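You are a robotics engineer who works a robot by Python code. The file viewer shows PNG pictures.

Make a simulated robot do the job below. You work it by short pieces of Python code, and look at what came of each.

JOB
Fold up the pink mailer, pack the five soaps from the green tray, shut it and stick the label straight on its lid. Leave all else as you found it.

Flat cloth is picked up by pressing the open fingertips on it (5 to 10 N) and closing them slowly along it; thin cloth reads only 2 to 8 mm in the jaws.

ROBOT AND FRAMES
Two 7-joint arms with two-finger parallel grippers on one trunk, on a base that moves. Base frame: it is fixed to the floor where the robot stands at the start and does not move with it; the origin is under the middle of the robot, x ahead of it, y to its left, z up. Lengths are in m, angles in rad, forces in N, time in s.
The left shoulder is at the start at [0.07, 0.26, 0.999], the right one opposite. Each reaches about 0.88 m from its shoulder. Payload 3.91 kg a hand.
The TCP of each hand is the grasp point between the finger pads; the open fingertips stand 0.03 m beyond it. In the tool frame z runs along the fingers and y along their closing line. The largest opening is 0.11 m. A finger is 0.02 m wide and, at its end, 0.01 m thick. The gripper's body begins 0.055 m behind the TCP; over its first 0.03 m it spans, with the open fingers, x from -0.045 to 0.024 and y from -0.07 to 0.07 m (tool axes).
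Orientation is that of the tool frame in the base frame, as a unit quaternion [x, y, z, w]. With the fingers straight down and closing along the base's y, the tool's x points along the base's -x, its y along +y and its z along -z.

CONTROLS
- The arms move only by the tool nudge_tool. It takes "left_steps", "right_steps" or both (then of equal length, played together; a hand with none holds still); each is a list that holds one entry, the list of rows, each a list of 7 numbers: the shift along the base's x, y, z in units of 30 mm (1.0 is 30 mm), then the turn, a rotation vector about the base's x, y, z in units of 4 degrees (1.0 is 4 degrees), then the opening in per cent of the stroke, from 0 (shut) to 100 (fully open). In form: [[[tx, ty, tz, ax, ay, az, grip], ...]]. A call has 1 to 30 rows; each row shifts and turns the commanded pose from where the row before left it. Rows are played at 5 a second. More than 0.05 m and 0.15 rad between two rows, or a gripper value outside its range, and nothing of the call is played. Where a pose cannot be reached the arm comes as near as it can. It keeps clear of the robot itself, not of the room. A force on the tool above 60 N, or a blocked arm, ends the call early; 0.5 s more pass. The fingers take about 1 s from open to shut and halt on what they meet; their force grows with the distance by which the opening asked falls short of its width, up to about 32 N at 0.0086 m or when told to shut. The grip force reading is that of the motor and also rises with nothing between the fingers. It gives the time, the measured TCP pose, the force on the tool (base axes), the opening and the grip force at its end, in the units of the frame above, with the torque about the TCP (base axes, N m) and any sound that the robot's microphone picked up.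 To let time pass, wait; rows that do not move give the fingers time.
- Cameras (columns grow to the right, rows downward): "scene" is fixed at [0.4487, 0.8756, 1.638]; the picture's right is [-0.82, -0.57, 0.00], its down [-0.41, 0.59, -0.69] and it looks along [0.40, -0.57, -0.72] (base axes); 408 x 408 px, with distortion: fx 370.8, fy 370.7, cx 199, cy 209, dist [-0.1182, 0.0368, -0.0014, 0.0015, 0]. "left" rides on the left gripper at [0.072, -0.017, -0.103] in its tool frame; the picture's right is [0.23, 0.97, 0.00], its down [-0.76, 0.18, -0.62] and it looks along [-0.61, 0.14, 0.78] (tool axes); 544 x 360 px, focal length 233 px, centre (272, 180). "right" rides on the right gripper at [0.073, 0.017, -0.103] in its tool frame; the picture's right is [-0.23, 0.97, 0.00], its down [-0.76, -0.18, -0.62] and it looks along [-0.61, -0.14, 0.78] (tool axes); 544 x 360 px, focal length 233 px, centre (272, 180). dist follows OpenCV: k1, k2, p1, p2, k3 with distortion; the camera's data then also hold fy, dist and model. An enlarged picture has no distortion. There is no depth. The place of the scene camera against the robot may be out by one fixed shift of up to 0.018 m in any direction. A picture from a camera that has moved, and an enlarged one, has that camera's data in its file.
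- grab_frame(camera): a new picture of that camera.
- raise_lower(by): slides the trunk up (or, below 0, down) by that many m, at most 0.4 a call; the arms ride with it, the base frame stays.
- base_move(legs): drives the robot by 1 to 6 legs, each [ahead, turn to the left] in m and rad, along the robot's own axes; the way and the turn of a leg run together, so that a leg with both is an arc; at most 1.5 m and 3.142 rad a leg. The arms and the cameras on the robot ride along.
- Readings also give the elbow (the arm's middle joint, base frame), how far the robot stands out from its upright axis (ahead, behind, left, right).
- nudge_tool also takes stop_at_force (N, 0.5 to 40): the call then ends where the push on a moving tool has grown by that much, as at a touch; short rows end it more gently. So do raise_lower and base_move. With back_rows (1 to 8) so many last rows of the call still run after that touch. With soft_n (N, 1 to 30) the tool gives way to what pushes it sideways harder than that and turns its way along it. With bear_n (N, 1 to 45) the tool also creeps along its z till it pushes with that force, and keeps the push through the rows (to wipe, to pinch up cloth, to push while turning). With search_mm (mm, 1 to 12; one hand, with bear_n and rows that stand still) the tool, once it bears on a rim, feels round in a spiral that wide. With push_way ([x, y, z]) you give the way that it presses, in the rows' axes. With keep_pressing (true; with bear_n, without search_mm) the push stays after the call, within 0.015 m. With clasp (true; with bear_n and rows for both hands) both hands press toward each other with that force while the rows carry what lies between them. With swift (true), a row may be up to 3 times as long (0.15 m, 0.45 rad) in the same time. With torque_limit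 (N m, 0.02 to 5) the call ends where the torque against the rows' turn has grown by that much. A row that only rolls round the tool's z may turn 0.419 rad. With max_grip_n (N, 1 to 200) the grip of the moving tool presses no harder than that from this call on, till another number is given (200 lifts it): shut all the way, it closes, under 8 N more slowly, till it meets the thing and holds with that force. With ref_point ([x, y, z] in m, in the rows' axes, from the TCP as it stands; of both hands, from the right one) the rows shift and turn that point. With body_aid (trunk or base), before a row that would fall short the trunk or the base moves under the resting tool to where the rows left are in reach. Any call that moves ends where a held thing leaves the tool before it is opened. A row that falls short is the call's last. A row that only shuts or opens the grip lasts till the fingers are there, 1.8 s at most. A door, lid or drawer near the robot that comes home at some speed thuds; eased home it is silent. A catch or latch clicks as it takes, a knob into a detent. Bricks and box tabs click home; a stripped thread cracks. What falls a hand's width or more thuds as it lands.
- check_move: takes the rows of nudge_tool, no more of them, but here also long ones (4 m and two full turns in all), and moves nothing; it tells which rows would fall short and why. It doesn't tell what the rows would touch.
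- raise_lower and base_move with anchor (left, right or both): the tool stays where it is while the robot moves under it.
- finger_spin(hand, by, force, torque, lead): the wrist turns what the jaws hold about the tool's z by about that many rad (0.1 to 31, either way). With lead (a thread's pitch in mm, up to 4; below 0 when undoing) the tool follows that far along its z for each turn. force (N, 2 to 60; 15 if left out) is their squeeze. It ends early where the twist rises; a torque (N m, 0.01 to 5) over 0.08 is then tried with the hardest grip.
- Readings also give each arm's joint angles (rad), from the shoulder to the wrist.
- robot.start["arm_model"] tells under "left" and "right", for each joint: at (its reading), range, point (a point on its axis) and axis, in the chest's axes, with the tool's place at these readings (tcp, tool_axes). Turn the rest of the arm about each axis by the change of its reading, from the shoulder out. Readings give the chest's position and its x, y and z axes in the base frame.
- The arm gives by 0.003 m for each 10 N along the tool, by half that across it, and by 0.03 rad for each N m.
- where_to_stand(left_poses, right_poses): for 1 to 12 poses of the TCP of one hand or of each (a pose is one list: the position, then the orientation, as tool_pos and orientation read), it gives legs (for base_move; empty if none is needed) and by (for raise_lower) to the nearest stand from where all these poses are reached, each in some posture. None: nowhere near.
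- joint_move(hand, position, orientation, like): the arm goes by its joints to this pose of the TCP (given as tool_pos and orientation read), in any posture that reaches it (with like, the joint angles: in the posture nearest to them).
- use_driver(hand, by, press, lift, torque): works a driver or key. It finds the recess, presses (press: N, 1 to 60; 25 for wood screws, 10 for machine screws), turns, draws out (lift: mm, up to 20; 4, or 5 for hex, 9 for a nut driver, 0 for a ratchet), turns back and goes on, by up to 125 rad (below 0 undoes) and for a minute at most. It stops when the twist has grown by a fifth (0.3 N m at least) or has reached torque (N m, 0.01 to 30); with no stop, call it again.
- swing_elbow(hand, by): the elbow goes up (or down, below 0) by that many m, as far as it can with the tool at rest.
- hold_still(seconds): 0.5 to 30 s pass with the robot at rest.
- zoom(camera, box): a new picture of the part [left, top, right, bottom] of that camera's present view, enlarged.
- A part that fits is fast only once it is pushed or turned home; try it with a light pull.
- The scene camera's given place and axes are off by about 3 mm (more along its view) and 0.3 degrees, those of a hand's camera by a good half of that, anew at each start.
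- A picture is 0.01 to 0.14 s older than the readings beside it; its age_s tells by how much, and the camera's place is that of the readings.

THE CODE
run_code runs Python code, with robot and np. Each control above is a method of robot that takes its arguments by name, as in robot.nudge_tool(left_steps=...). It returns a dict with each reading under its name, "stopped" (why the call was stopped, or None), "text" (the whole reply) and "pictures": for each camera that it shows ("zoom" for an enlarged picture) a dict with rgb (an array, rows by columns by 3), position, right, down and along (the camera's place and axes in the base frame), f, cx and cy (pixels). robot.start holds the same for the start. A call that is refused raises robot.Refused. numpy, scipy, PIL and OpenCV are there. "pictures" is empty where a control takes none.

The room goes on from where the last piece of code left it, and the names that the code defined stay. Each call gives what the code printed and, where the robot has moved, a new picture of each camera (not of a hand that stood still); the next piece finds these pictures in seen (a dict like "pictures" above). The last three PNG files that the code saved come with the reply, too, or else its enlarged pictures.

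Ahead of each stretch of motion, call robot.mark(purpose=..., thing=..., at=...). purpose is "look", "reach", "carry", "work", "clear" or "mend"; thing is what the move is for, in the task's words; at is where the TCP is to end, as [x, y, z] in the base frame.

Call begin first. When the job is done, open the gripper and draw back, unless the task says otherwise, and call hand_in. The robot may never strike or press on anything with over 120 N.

Request:
begin()

```text
The code runs in /workdir/runs/start0.
t: 0.0
left_tool_pos: [0.5797, 0.2547, 1.0721]
left_orientation: [0.0, 1.0, 0.0, 0.0]
left_wrist_force: [-0.5, -0.4, 0.2]
left_wrist_torque: [-0.02, 0.0, 0.03]
left_finger_gap: 0.1101
left_gripper_force: 0.1
left_joint angles: [2.466, 0.11, -2.553, 1.075, -1.459, 1.136, 2.119]
left_elbow: [0.3257, 0.284, 1.2773]
right_tool_pos: [0.5399, -0.2018, 1.033]
right_orientation: [0.0, 1.0, 0.0, 0.0]
right_wrist_force: [0.4, 0.0, 0.3]
right_wrist_torque: [-0.02, -0.04, 0.04]
right_finger_gap: 0.1098
right_gripper_force: 0.0
right_joint angles: [2.424, 0.264, -2.138, 1.417, -1.459, 0.845, 2.527]
right_elbow: [0.3257, -0.3349, 1.2684]
trunk travel left (down, up): [-0.509, 0.431]
robot x, y, heading: [-0.0015, -0.0011, -0.0]
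stands out: [0.632, 0.284, 0.363, 0.415]
chest position: [0.0002, -0.0009, 0.9979]
chest axes: [[1.0, 0.0, -0.0002], [0.0, 1.0, 0.0], [0.0002, 0.0, 1.0]]
at 0 s; pictures: scene, right, left
```

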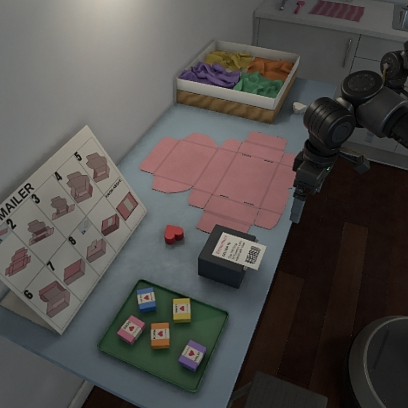

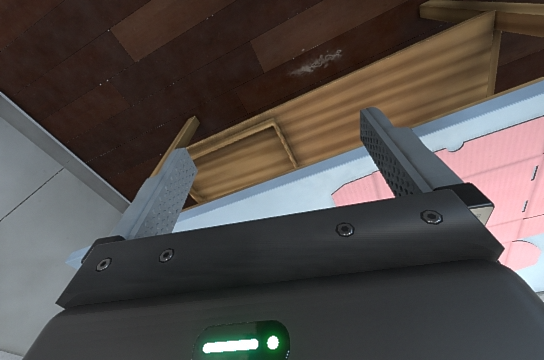

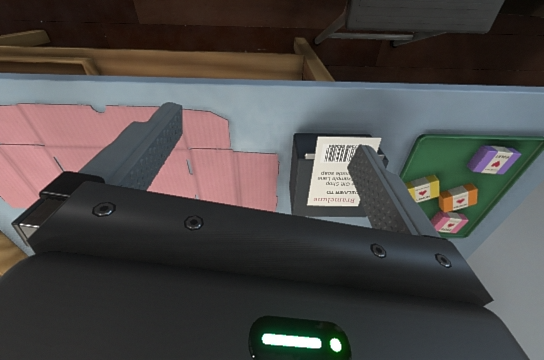

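```python
import numpy as np, cv2, json
from PIL import Image
print(robot.start.keys())
print(robot.start['arm_model'])
for k,v in robot.start['pictures'].items():
    print(k,{a:(b if a!='rgb' else b.shape) for a,b in v.items()})
def Z(cam,box,name):
    r=robot.zoom(camera=cam,box=box)
    p=r['pictures']['zoom']
    Image.fromarray(p['rgb']).save(name+'.png')
    return p
z1=Z('scene',[0,120,160,340],'z1')
z2=Z('scene',[130,110,310,260],'z2')
z3=Z('scene',[90,210,280,400],'z3')
print({a:(b if a!='rgb' else b.shape) for a,b in z2.items()})
```

```text
dict_keys(['stopped', 'text', 't', 'left_tool_pos', 'left_orientation', 'left_wrist_force', 'left_wrist_torque', 'left_finger_gap', 'left_gripper_force', 'left_joint angles', 'left_elbow', 'right_tool_pos', 'right_orientation', 'right_wrist_force', 'right_wrist_torque', 'right_finger_gap', 'right_gripper_force', 'right_joint angles', 'right_elbow', 'trunk travel left (down, up)', 'robot x, y, heading', 'stands out', 'chest position', 'chest axes', 'pictures', 'arm_model'])
{'left': {'at': [2.46615, 0.11065, -2.55411, 1.0753, -1.45997, 1.13673, 2.119], 'range': [[-1.15192, 2.96706], [-0.40143, 2.56563], [-2.56563, 2.56563], [0.03491, 2.51327], [-1.46608, 1.46608], [-2.00713, 2.00713], [-3.00197, 3.00197]], 'point': [[0.0698, 0.1878, 0.0001], [0.0698, 0.2602, 0.0001], [0.1403, 0.2727, 0.0882], [0.3262, 0.2849, 0.279], [0.542, 0.1957, 0.2963], [0.5787, 0.2557, 0.2636], [0.5787, 0.2557, 0.2086]], 'axis': [[0.0, -1.0, 0.0], [-0.7805, 0.0, 0.6251], [-0.6213, -0.1104, -0.7758], [0.3752, 0.8272, -0.4182], [-0.2195, -0.3591, -0.9071], [-0.8535, 0.521, 0.0003], [0.0003, 0.0001, 1.0]], 'slides': [False, False, False, False, False, False, False], 'tcp': [0.5786, 0.2557, 0.0736], 'tool_axes': [[-1.0, -0.0001, 0.0003], [-0.0001, 1.0,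 -0.0001], [-0.0003, -0.0001, -1.0]]}, 'right': {'at': [2.42461, 0.26389, -2.13855, 1.41721, -1.45997, 0.84526, 2.52724], 'range': [[-1.15192, 2.96706], [-0.40143, 2.56563], [-2.56563, 2.56563], [0.03491, 2.51327], [-1.46608, 1.46608], [-2.00713, 2.00713], [-3.00197, 3.00197]], 'point': [[0.0698, -0.1878, 0.0001], [0.0698, -0.2601, 0.0001], [0.1418, -0.2898, 0.0827], [0.3268, -0.3336, 0.2697], [0.4923, -0.1681, 0.2757], [0.5397, -0.2015, 0.2243], [0.5396, -0.2015, 0.1693]], 'axis': [[0.0, -1.0, 0.0], [0.7539, 0.0, -0.6569], [0.6342, -0.2609, 0.7278], [-0.5435, 0.5191, 0.6596], [0.5426, -0.3823, 0.7479], [0.5764, 0.8171, -0.0005], [-0.0005, -0.0002, -1.0]], 'slides': [False, False, False, False, False, False, False], 'tcp': [0.5396, -0.2016, 0.0343], 'tool_axes': [[-1.0, 0.0, 0.0005], [0.0, 1.0, -0.0002], [-0.0005, -0.0002, -1.0]]}}
scene {'position': array([0.4487, 0.8756, 1.638 ]), 'right': array([-0.8197, -0.5729,  0.    ]), 'down': array([-0.4143,  0.5928, -0.6906]), 'along': array([ 0.3956, -0.566 , -0.7233]), 'f': 370.8, 'cx': 199.0, 'cy': 209.0, 'fy': 370.7, 'dist': array([-0.1182,  0.0368, -0.0014,  0.0015,  0.    ]), 'model': 'radial', 'age_s': 0.114, 'rgb': (408, 408, 3)}
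right {'position': array([ 0.4678, -0.1844,  1.1363]), 'right': array([2.274e-01, 9.739e-01, 9.000e-04]), 'down': array([ 0.7626, -0.1786,  0.6217]), 'along': array([ 0.6056, -0.1407, -0.7832]), 'f': 233.4, 'cx': 272.0, 'cy': 180.0, 'age_s': 0.019, 'rgb': (360, 544, 3)}
left {'position': array([0.5066, 0.2389, 1.175 ]), 'right': array([-2.275e-01,  9.738e-01, -4.000e-04]), 'down': array([0.7621, 0.1783, 0.6224]), 'along': array([ 0.6062,  0.1413, -0.7827]), 'f': 233.4, 'cx': 272.0, 'cy': 180.0, 'age_s': 0.037, 'rgb': (360, 544, 3)}
{'position': array([0.4487, 0.8756, 1.638 ]), 'right': array([-0.8197, -0.5729,  0.    ]), 'down': array([-0.4143,  0.5928, -0.6906]), 'along': array([ 0.3956, -0.566 , -0.7233]), 'f': 827.8, 'cx': 156.0, 'cy': 258.6, 'age_s': 0.114, 'rgb': (408, 408, 3)}
at 0 s; pictures: z1.png, z2.png, z3.png
```

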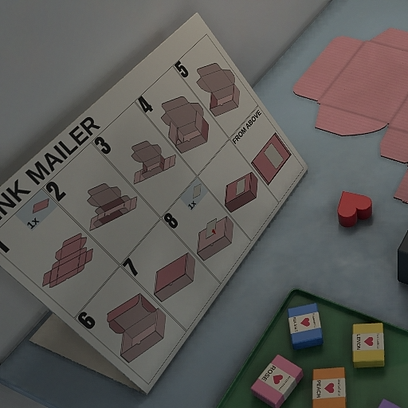

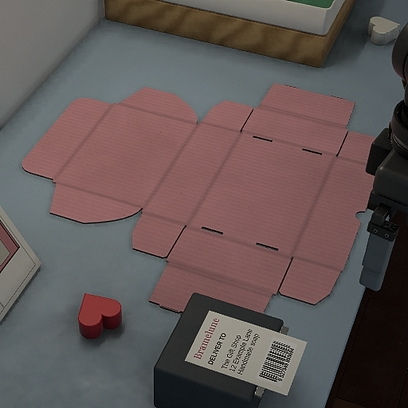

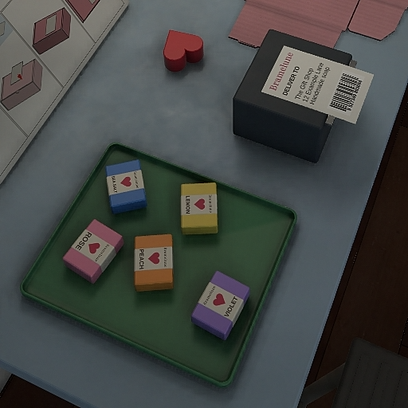

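```python
def proj(p,P):
    P=np.atleast_2d(np.array(P,float))-p['position']
    x=P@p['right'];y=P@p['down'];z=P@p['along']
    x=x/z;y=y/z
    if 'dist' in p and p.get('dist') is not None:
        k1,k2,p1,p2,k3=p['dist'];r2=x*x+y*y
        rad=1+k1*r2+k2*r2*r2+k3*r2**3
        x,y=x*rad+2*p1*x*y+p2*(r2+2*x*x), y*rad+p1*(r2+2*y*y)+2*p2*x*y
    return np.stack([p['f']*x+p['cx'],p.get('fy',p['f'])*y+p['cy']],1)
def ray(p,u,v):
    if 'dist' in p and p.get('dist') is not None:
        K=np.array([[p['f'],0,p['cx']],[0,p.get('fy',p['f']),p['cy']],[0,0,1]])
        x,y=cv2.undistortPoints(np.array([[[u,v]]],float),K,np.array(p['dist']))[0,0]
    else:
        x=(u-p['cx'])/p['f'];y=(v-p['cy'])/p['f']
    d=p['right']*x+p['down']*y+p['along']
    return d/np.linalg.norm(d)
def onz(p,u,v,z):
    d=ray(p,u,v);return p['position']+d*(z-p['position'][2])/d[2]
def tri(obs):
    A=np.zeros((3,3));b=np.zeros(3)
    for p,u,v in obs:
        d=ray(p,u,v);M=np.eye(3)-np.outer(d,d);A+=M;b+=M@p['position']
    X=np.linalg.solve(A,b)
    return X,[np.round(proj(p,X)[0]-[u,v],1) for p,u,v in obs]
def zooms(cam,box,step=68):
    out=[]
    l,t,r,b=box
    for y in range(t,b,step-4):
        for x in range(l,r,step-4):
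            W,H=(408,408) if cam=='scene' else (544,360)
            sx=step if cam=='scene' else int(step*544/360)
            x0=min(x,W-sx);y0=min(y,H-step)
            out.append(robot.zoom(camera=cam,box=[x0,y0,x0+sx,y0+step])['pictures']['zoom'])
    return out
def render(pics,origin,ex,ey,w,h):
    # pixel (i,j) = origin+ex*i+ey*j
    ii,jj=np.meshgrid(np.arange(w),np.arange(h))
    P=np.array(origin)+ii.reshape(-1,1)*np.array(ex)+jj.reshape(-1,1)*np.array(ey)
    img=np.zeros((h,w,3),np.uint8);best=np.full((h,w),-1.0)
    for p in pics:
        uv=proj(p,P).reshape(h,w,2).astype(np.float32)
        H,W=p['rgb'].shape[:2]
        sc=np.minimum(np.minimum(uv[...,0],W-1-uv[...,0]),np.minimum(uv[...,1],H-1-uv[...,1]))
        front=((P-p['position'])@p['along']).reshape(h,w)>0
        m=(sc>best)&(sc>=0)&front
        if m.any():
            s=cv2.remap(p['rgb'],uv[...,0],uv[...,1],cv2.INTER_CUBIC)
            img[m]=s[m];best[m]=sc[m]
    return img
def save(img,name,g=1.0):
    if g!=1.0: img=np.clip(img.astype(float)*g,0,255).astype(np.uint8)
    Image.fromarray(img).save(name+'.png')
SZ=zooms('scene',[0,30,330,408])
print(len(SZ))
sc0=robot.start['pictures']['scene']
def virt(pics,p,box,scale):
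    l,t,r,b=box
    w=int((r-l)*scale);h=int((b-t)*scale)
    o=p['position']+p['along']+p['right']*(l-p['cx'])/p['f']+p['down']*(t-p['cy'])/p['f']
    img=render(pics,o,p['right']/p['f']/scale,p['down']/p['f']/scale,w,h)
    return dict(rgb=img,position=p['position'],right=p['right'],down=p['down'],along=p['along'],f=p['f']*scale,cx=(p['cx']-l)*scale,cy=(p['cy']-t)*scale)
vb=virt(SZ,sc0,[-10,115,160,345],6);save(vb['rgb'],'board',1.6)
vm=virt(SZ,sc0,[130,115,310,295],6);save(vm['rgb'],'mailer',1.6)
```

```text
36
at 0 s; pictures: board.png, mailer.png
```

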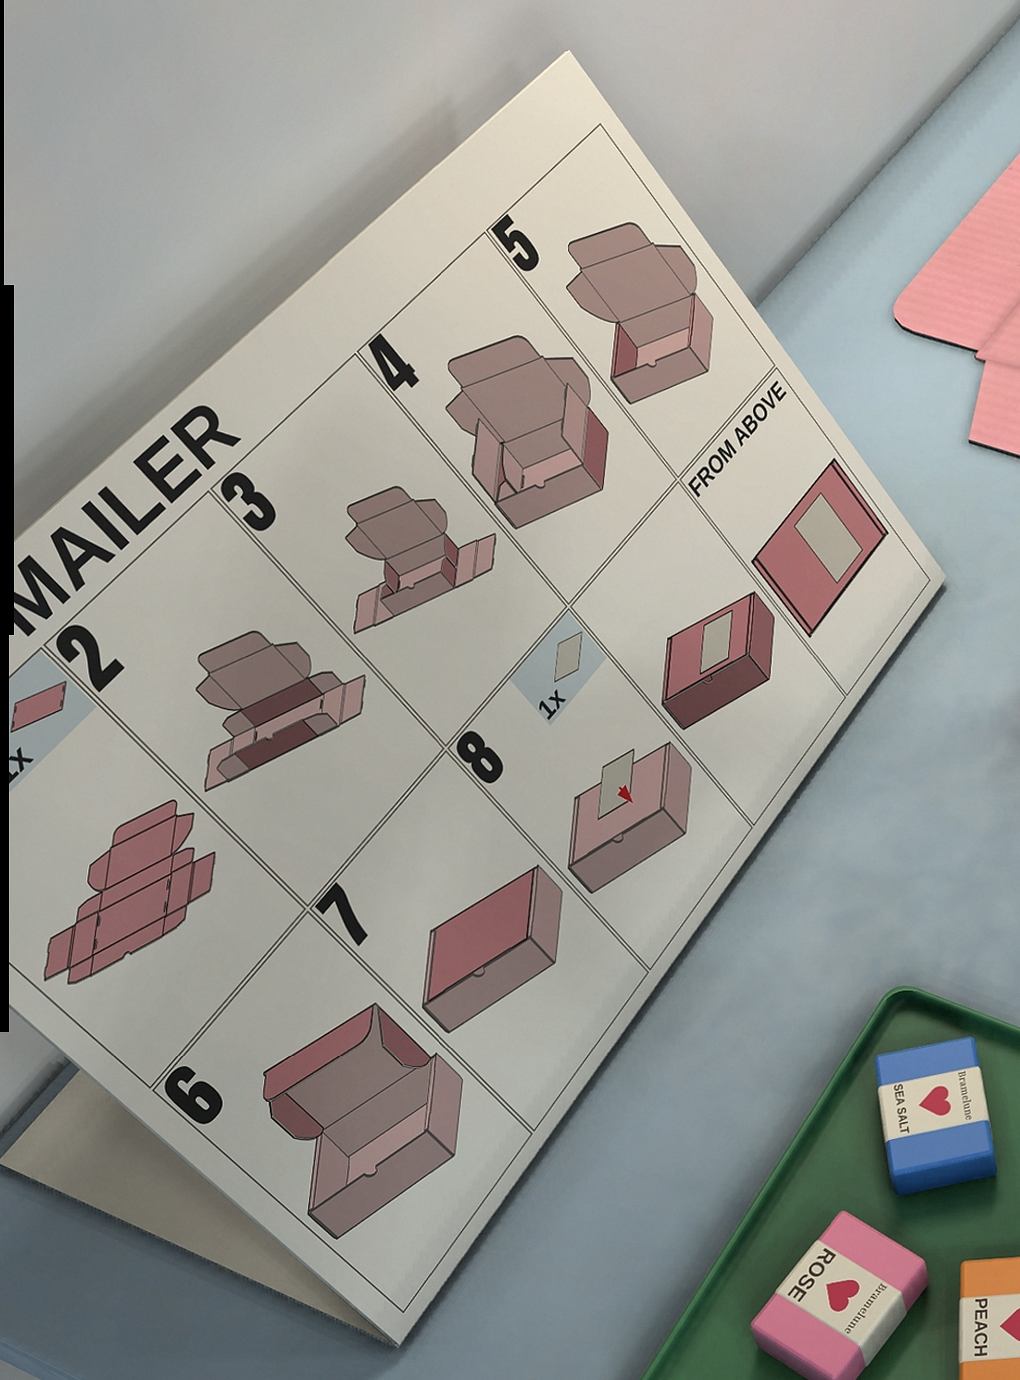

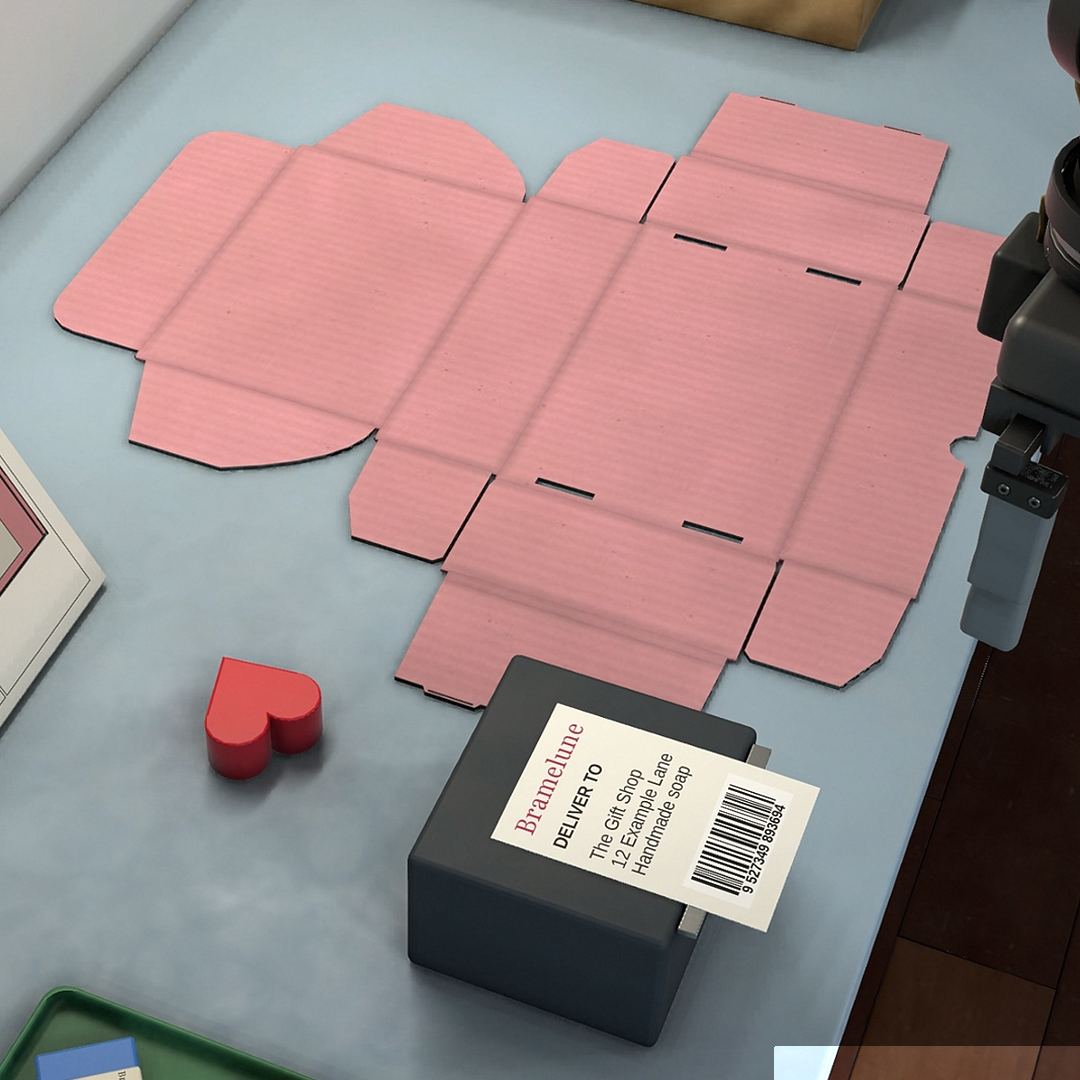

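```python
src=np.float32([[601,124],[930,579],[404,1311],[153,1088]])
# cell grid: top right, bottom right, bottom left, mid-left
src=np.float32([[601,124],[930,579],[404,1311],[-95+0,740]])
# use known grid points instead
pts=np.float32([[601,124],[776,369],[930,579],[404,1311],[153,1088],[310,909],[446,748],[570,606],[679,480],[487,232],[358,355],[213,492]])
grid=np.float32([[5,0],[5,1],[5,2],[0,2],[0,1],[1,1],[2,1],[3,1],[4,1],[4,0],[3,0],[2,0]])*np.float32([330,480])+[20,130]
Hm,_=cv2.findHomography(pts,grid)
save(cv2.warpPerspective(vb['rgb'],Hm,(1700,1130),flags=cv2.INTER_CUBIC),'board2',1.6)
LZ=zooms('left',[0,60,544,260],60)
RZ=zooms('right',[300,60,544,280],60)
l0=robot.start['pictures']['left'];r0=robot.start['pictures']['right']
vl=virt(LZ,l0,[0,60,544,260],3.5);save(vl['rgb'],'vl',1.3)
vr=virt(RZ,r0,[300,60,544,280],4);save(vr['rgb'],'vr',1.3)
```

```text
at 0 s; pictures: board2.png, vl.png, vr.png
```

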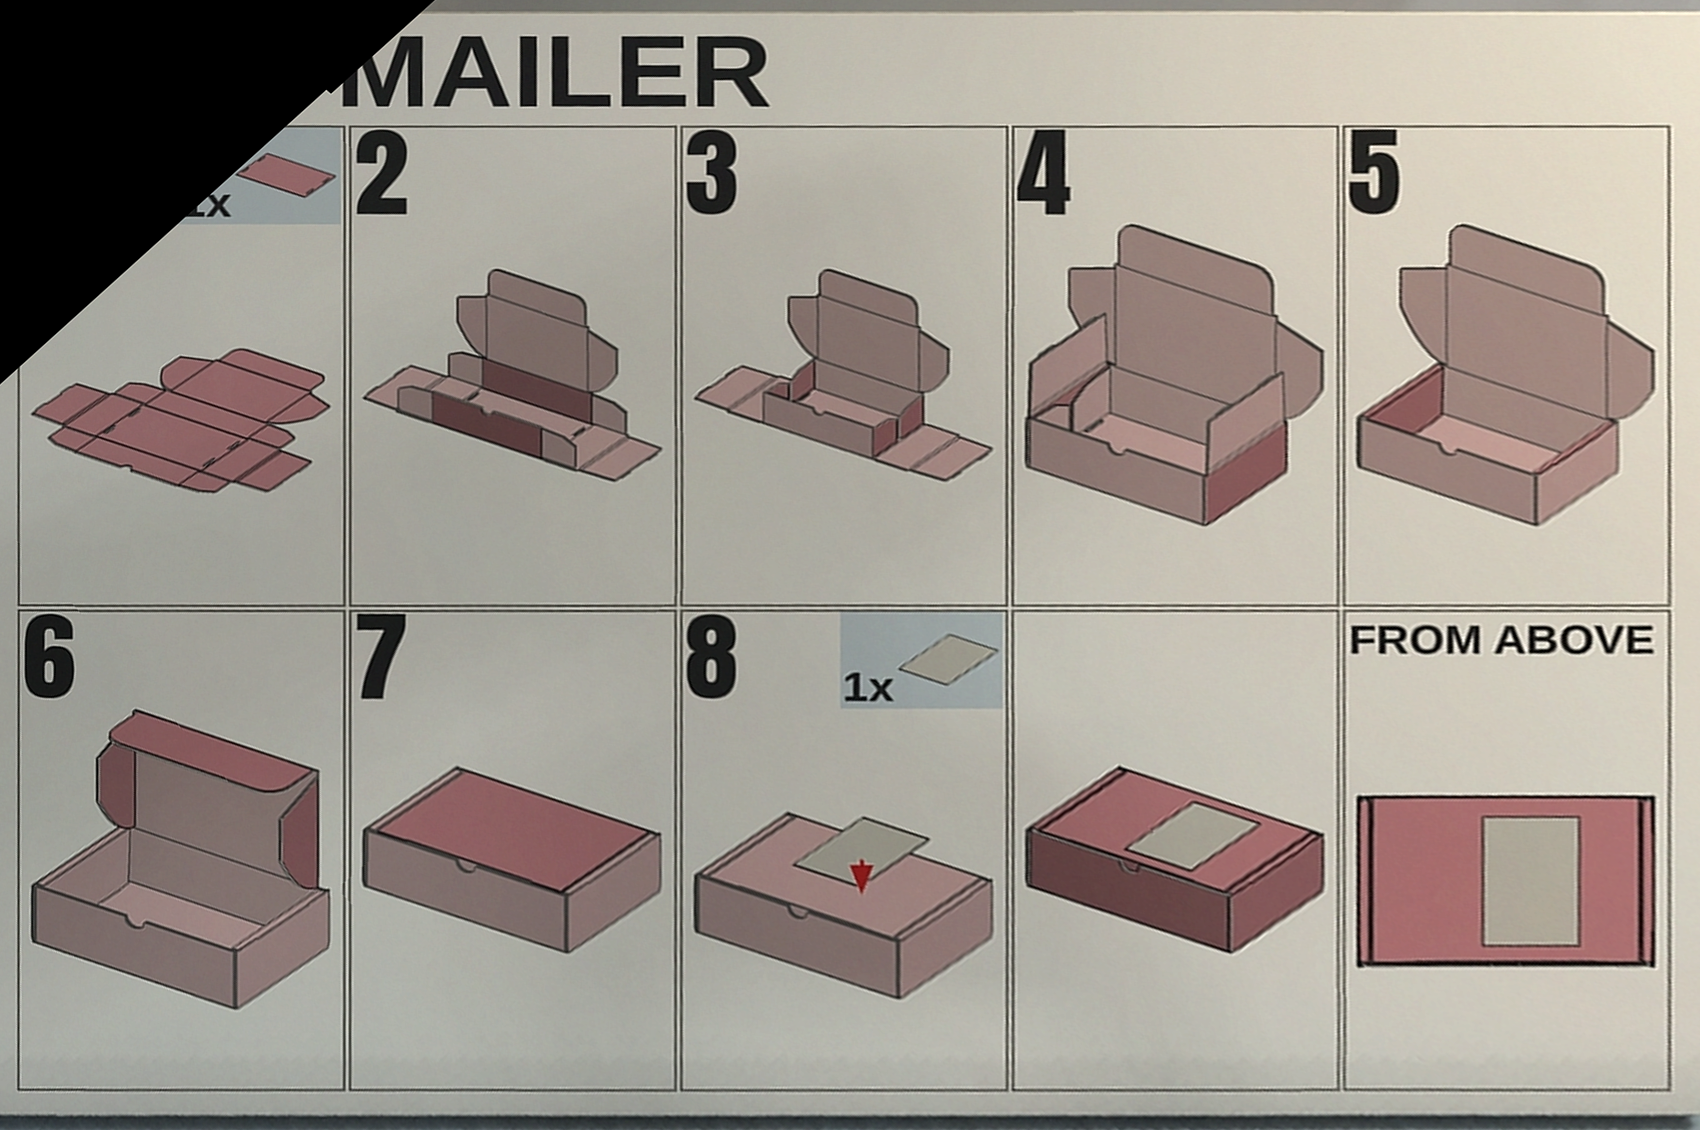

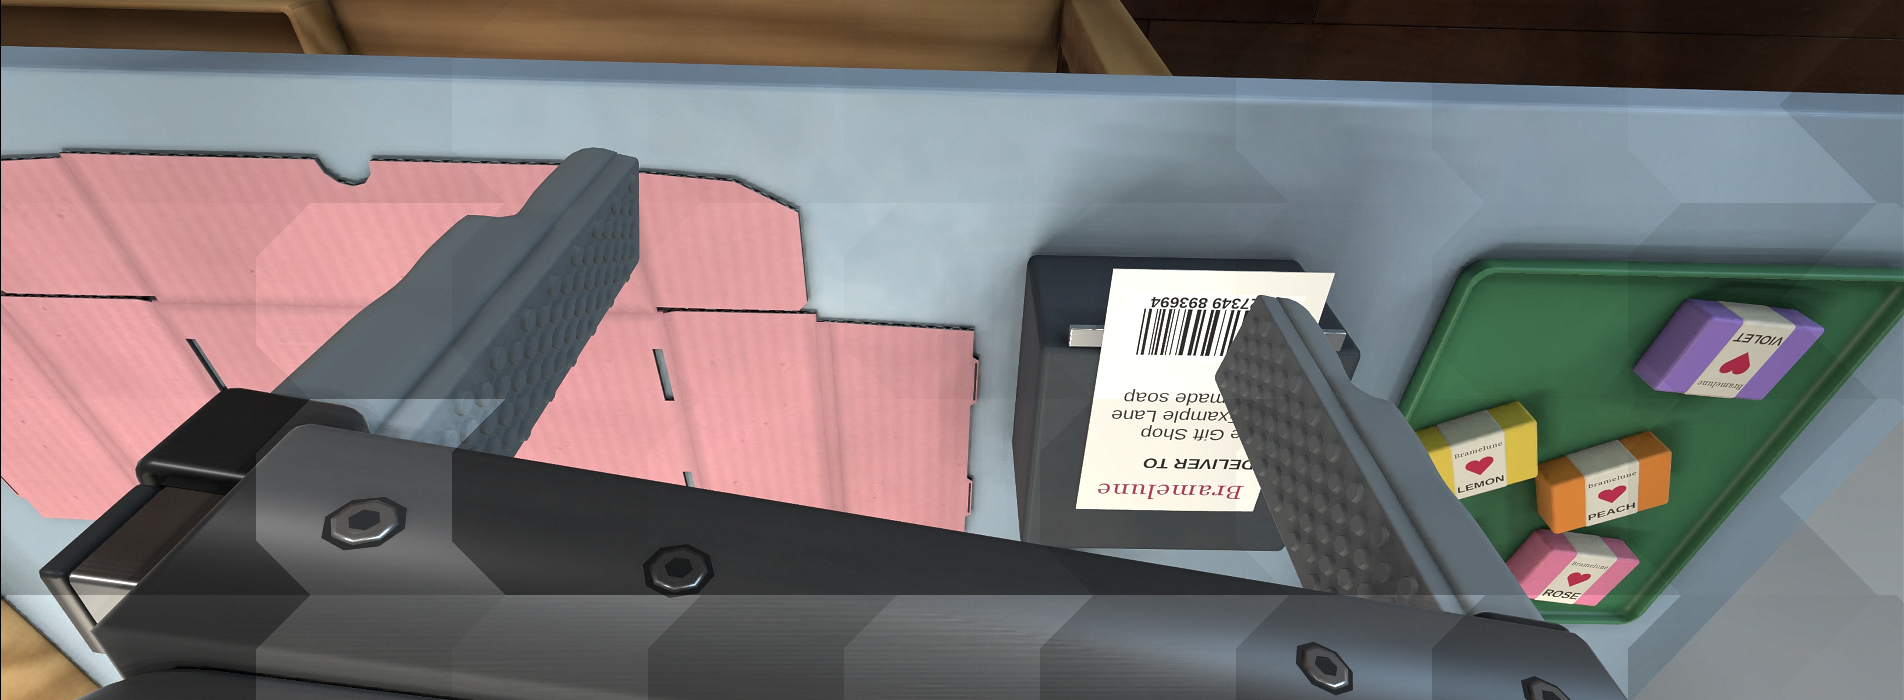

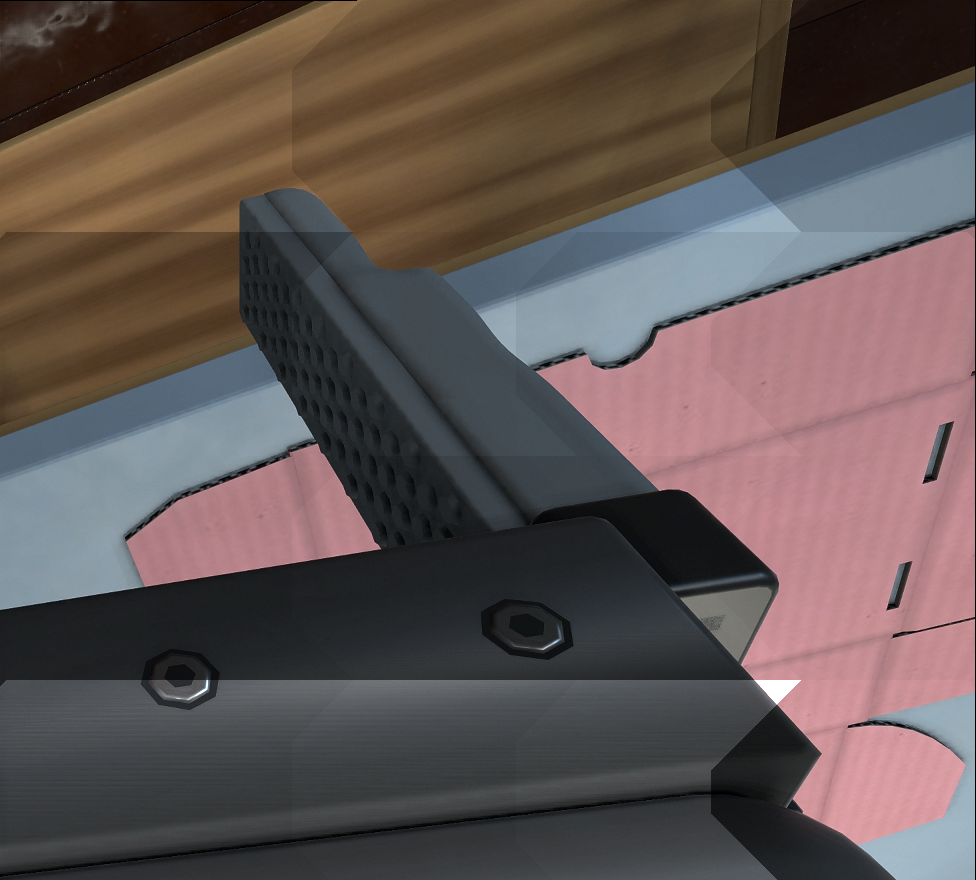

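```python
F={'slotLn_near':((659,349),(946,423),(742,539)),
'slotLn_far':((671,400),(930,482),(683,524)),
'slotLf_near':((688,472),(906,563),(593,496)),
'notchR':((316,159),(586,353),(975,436)),
'notchL':((371,161),(657,329),(964,462))}
for k,(a,b,c) in F.items():
    X,e=tri([(vl,*a),(vr,*b)]);X2,e2=tri([(vl,*a),(vr,*b),(vm,*c)])
    print(k,X.round(4),e,X2.round(4),e2, onz(vm,*c,X[2]).round(4))
for k,a,c in [('lab1',(1113,269),(821,788)),('lab2',(1335,273),(767,932)),('lab3',(1076,508),(557,703)),('ear',(799,211),(840,686)),('slotRn',(191,339),(860,282))]:
    print(k,tri([(vl,*a),(vm,*c)]))
```

```text
slotLn_near [0.7486 0.1521 0.8521] [array([-1.1,  3.3]), array([ 0.1, -4.4])] [0.7522 0.1531 0.8504] [array([1.8, 8. ]), array([-5.5,  0.5]), array([6.4, 4.4])] [0.7556 0.1538 0.8521]
slotLn_far [0.7782 0.1583 0.8524] [array([-1.2,  3.5]), array([-0.1, -4.6])] [0.7822 0.1596 0.8501] [array([2.7, 7.4]), array([-6.1, -1. ]), array([5.9, 2.9])] [0.7846 0.1618 0.8524]
slotLf_near [0.8251 0.168  0.8523] [array([-1. ,  2.9]), array([-0.3, -3.8])] [0.8293 0.1692 0.8504] [array([1.9, 6.4]), array([-5.5, -0.5]), array([5.1, 3.5])] [0.8317 0.1705 0.8523]
notchR [0.6863 0.016  0.8516] [array([-1.1,  3.9]), array([ 0.2, -4.6])] [0.6899 0.0166 0.8496] [array([ 5.5, 10.6]), array([-3.7,  0.6]), array([7.7, 3.1])] [0.6934 0.0191 0.8516]
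notchL [0.6819 0.0377 0.8517] [array([-0.9,  3.4]), array([ 0.3, -4. ])] [0.6855 0.0383 0.8498] [array([ 5.1, 10.6]), array([-4.2,  2.1]), array([8.4, 3.9])] [0.6897 0.0402 0.8517]
lab1 (array([0.62977224, 0.32393507, 0.92019767]), [array([-4.3,  9.5]), array([6. , 6.8])])
lab2 (array([0.6131879 , 0.39911683, 0.92200913]), [array([-5.4, 10.5]), array([7.5, 7.4])])
lab3 (array([0.74254934, 0.34820526, 0.920692  ]), [array([-3.2,  5.7]), array([3. , 6.3])])
ear (array([0.66996617, 0.20744853, 0.84456421]), [array([-3.5,  8.3]), array([5. , 6.8])])
slotRn (array([ 0.80643439, -0.07765648,  0.83522653]), [array([-1.9,  1.1]), array([-0.1,  1.8])])
at 0 s; pictures: none, as the robot has not moved
```

```python
SH=np.array([-0.007,-0.0025,0.0])
def shifted(ps,sh=None):
    sh=SH if sh is None else sh
    return [dict(p,position=p['position']+sh) for p in ps]
def ortho(pics,z,x0,x1,y0,y1,res,grid=0.05,g=1.5):
    # up = +x, left = +y
    w=int((y1-y0)/res);h=int((x1-x0)/res)
    img=render(pics,[x1,y1,z],[0,-res,0],[-res,0,0],w,h)
    img=np.clip(img*g,0,255).astype(np.uint8)
    if grid:
        for x in np.arange(np.ceil(x0/grid)*grid,x1,grid):
            j=int(round((x1-x)/res));cv2.line(img,(0,j),(12,j),(255,255,0),1);cv2.putText(img,'%.2f'%x,(14,j+4),0,0.4,(255,255,0),1)
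            for y in np.arange(np.ceil(y0/grid)*grid,y1,grid):
                i=int(round((y1-y)/res));cv2.drawMarker(img,(i,j),(0,0,255),cv2.MARKER_CROSS,6,1)
        for y in np.arange(np.ceil(y0/grid)*grid,y1,grid):
            i=int(round((y1-y)/res));cv2.putText(img,'%.2f'%y,(i-15,12),0,0.4,(255,255,0),1)
    return img
save(ortho(shifted(SZ),0.852,0.6,1.25,-0.3,0.4,0.0005),'o1')
save(ortho(shifted(SZ),0.852,0.5,1.4,-0.7,0.9,0.001,0.1),'o2')
```

```text
at 0 s; pictures: o1.png, o2.png
```

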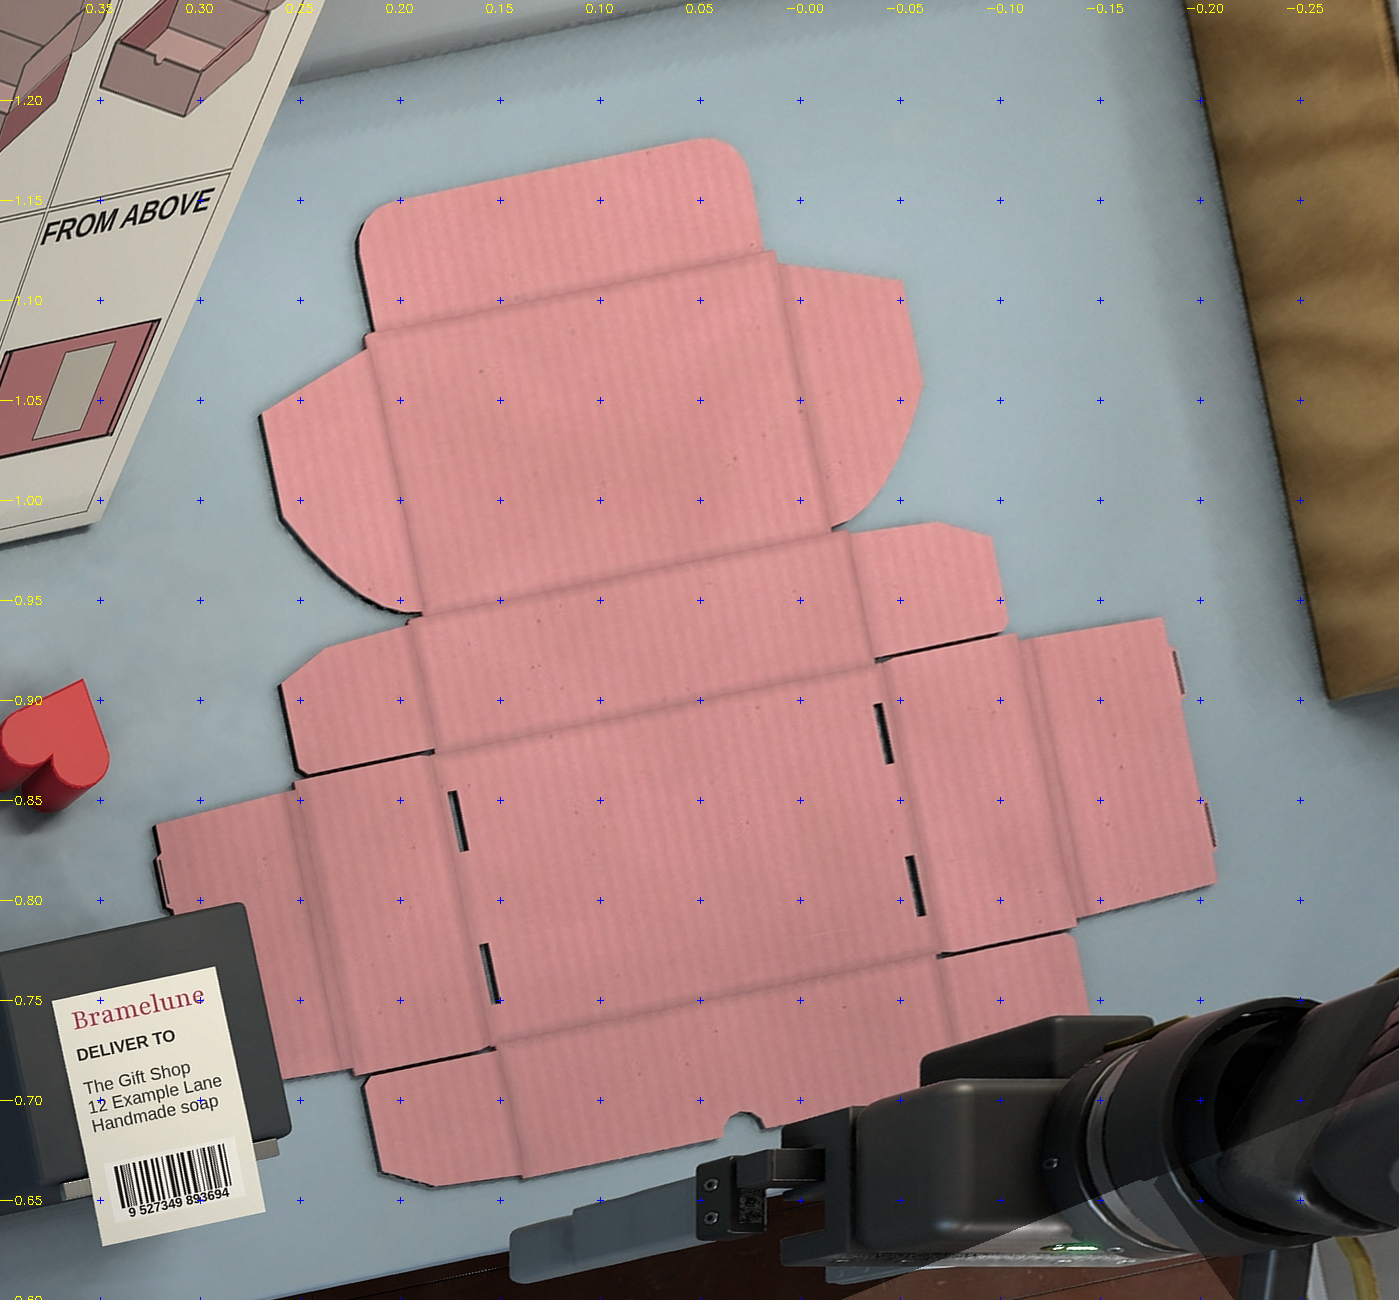

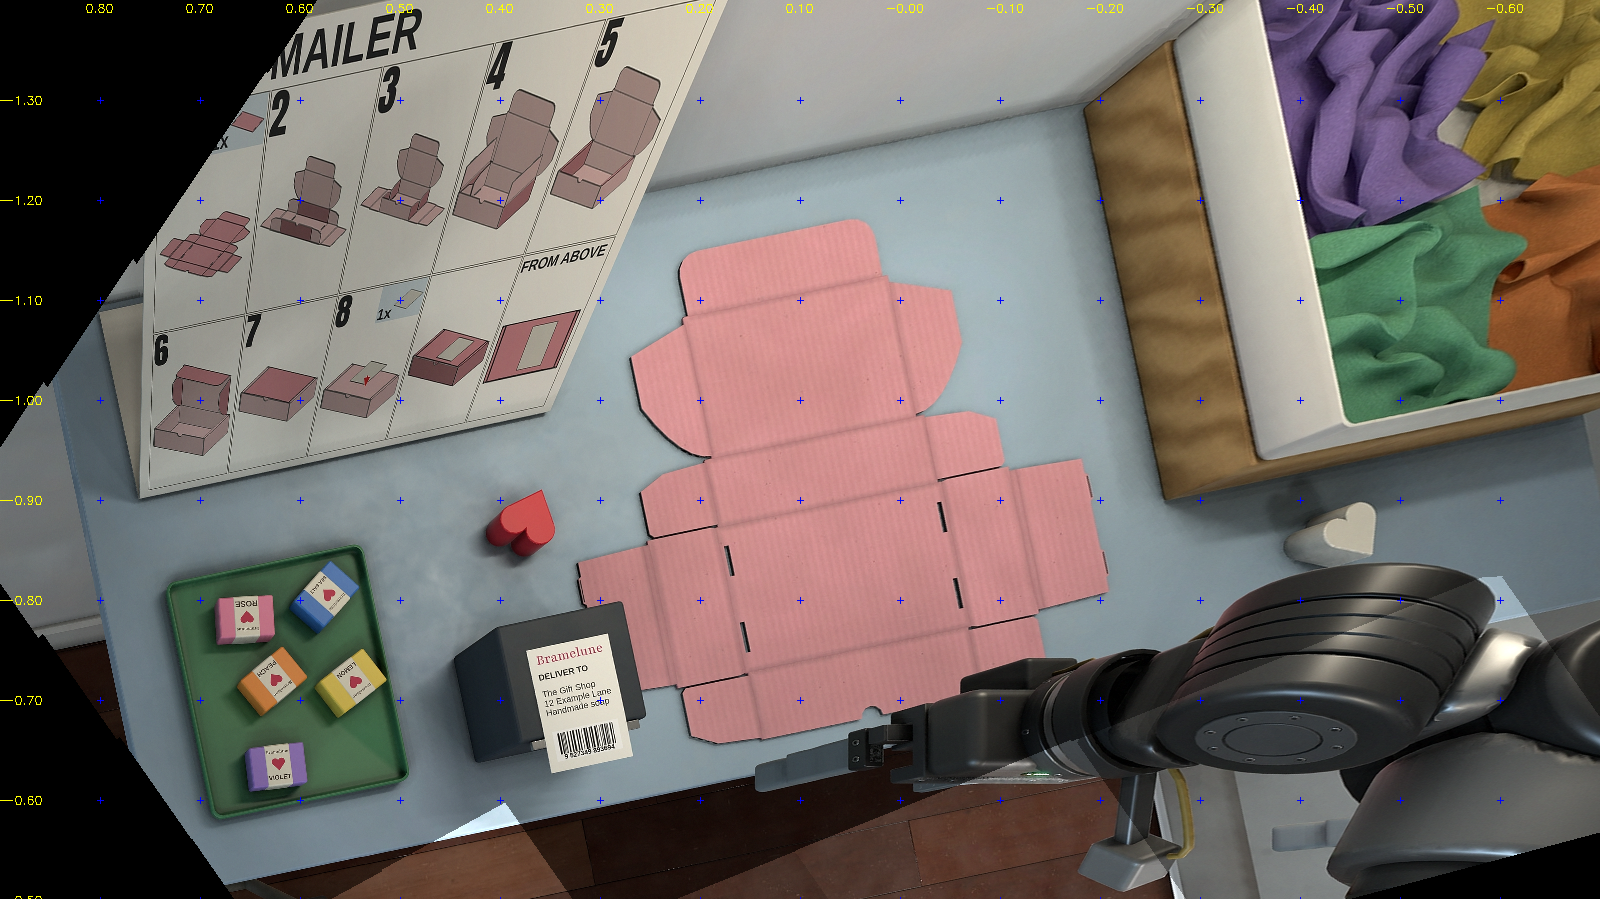

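```python
from scipy.spatial.transform import Rotation as R
class Fr:
    def __init__(s,x,y,th,z=0.0):
        s.o=np.array([x,y,z]);s.th=th;s.R=R.from_rotvec([0,0,th]).as_matrix()
    def w(s,p): return s.o+np.array(p,float)@s.R.T
    def l(s,p): return (np.array(p,float)-s.o)@s.R
B=Fr(0.8233,0.0566,np.radians(11.67),0.85)
def orthoB(pics,F,z,x0,x1,y0,y1,res,grid=0.05,g=1.5):
    w=int(round((y1-y0)/res));h=int(round((x1-x0)/res))
    img=render(pics,F.w([x1,y1,z]),-res*F.R[:,1],-res*F.R[:,0],w,h)
    img=np.clip(img*g,0,255).astype(np.uint8)
    if grid:
        for x in np.arange(np.ceil(x0/grid)*grid,x1,grid):
            j=int(round((x1-x)/res));cv2.putText(img,'%.2f'%x,(4,j+4),0,0.4,(255,255,0),1)
            for y in np.arange(np.ceil(y0/grid)*grid,y1,grid):
                i=int(round((y1-y)/res));cv2.drawMarker(img,(i,j),(0,0,255),cv2.MARKER_CROSS,6,1)
        for y in np.arange(np.ceil(y0/grid)*grid,y1,grid):
            i=int(round((y1-y)/res));cv2.putText(img,'%.2f'%y,(i-15,12),0,0.4,(255,255,0),1)
    return img
save(orthoB(shifted(SZ),B,0.002,-0.2,0.45,-0.35,0.35,0.0005),'o1')
save(orthoB(LZ,B,0.002,-0.2,0.1,-0.15,0.35,0.00033333,g=1.1),'o2')
vs=virt(SZ,sc0,[170,20,408,408],3);save(vs['rgb'],'vs',1.6)
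```

```text
at 0 s; pictures: o1.png, o2.png, vs.png
```

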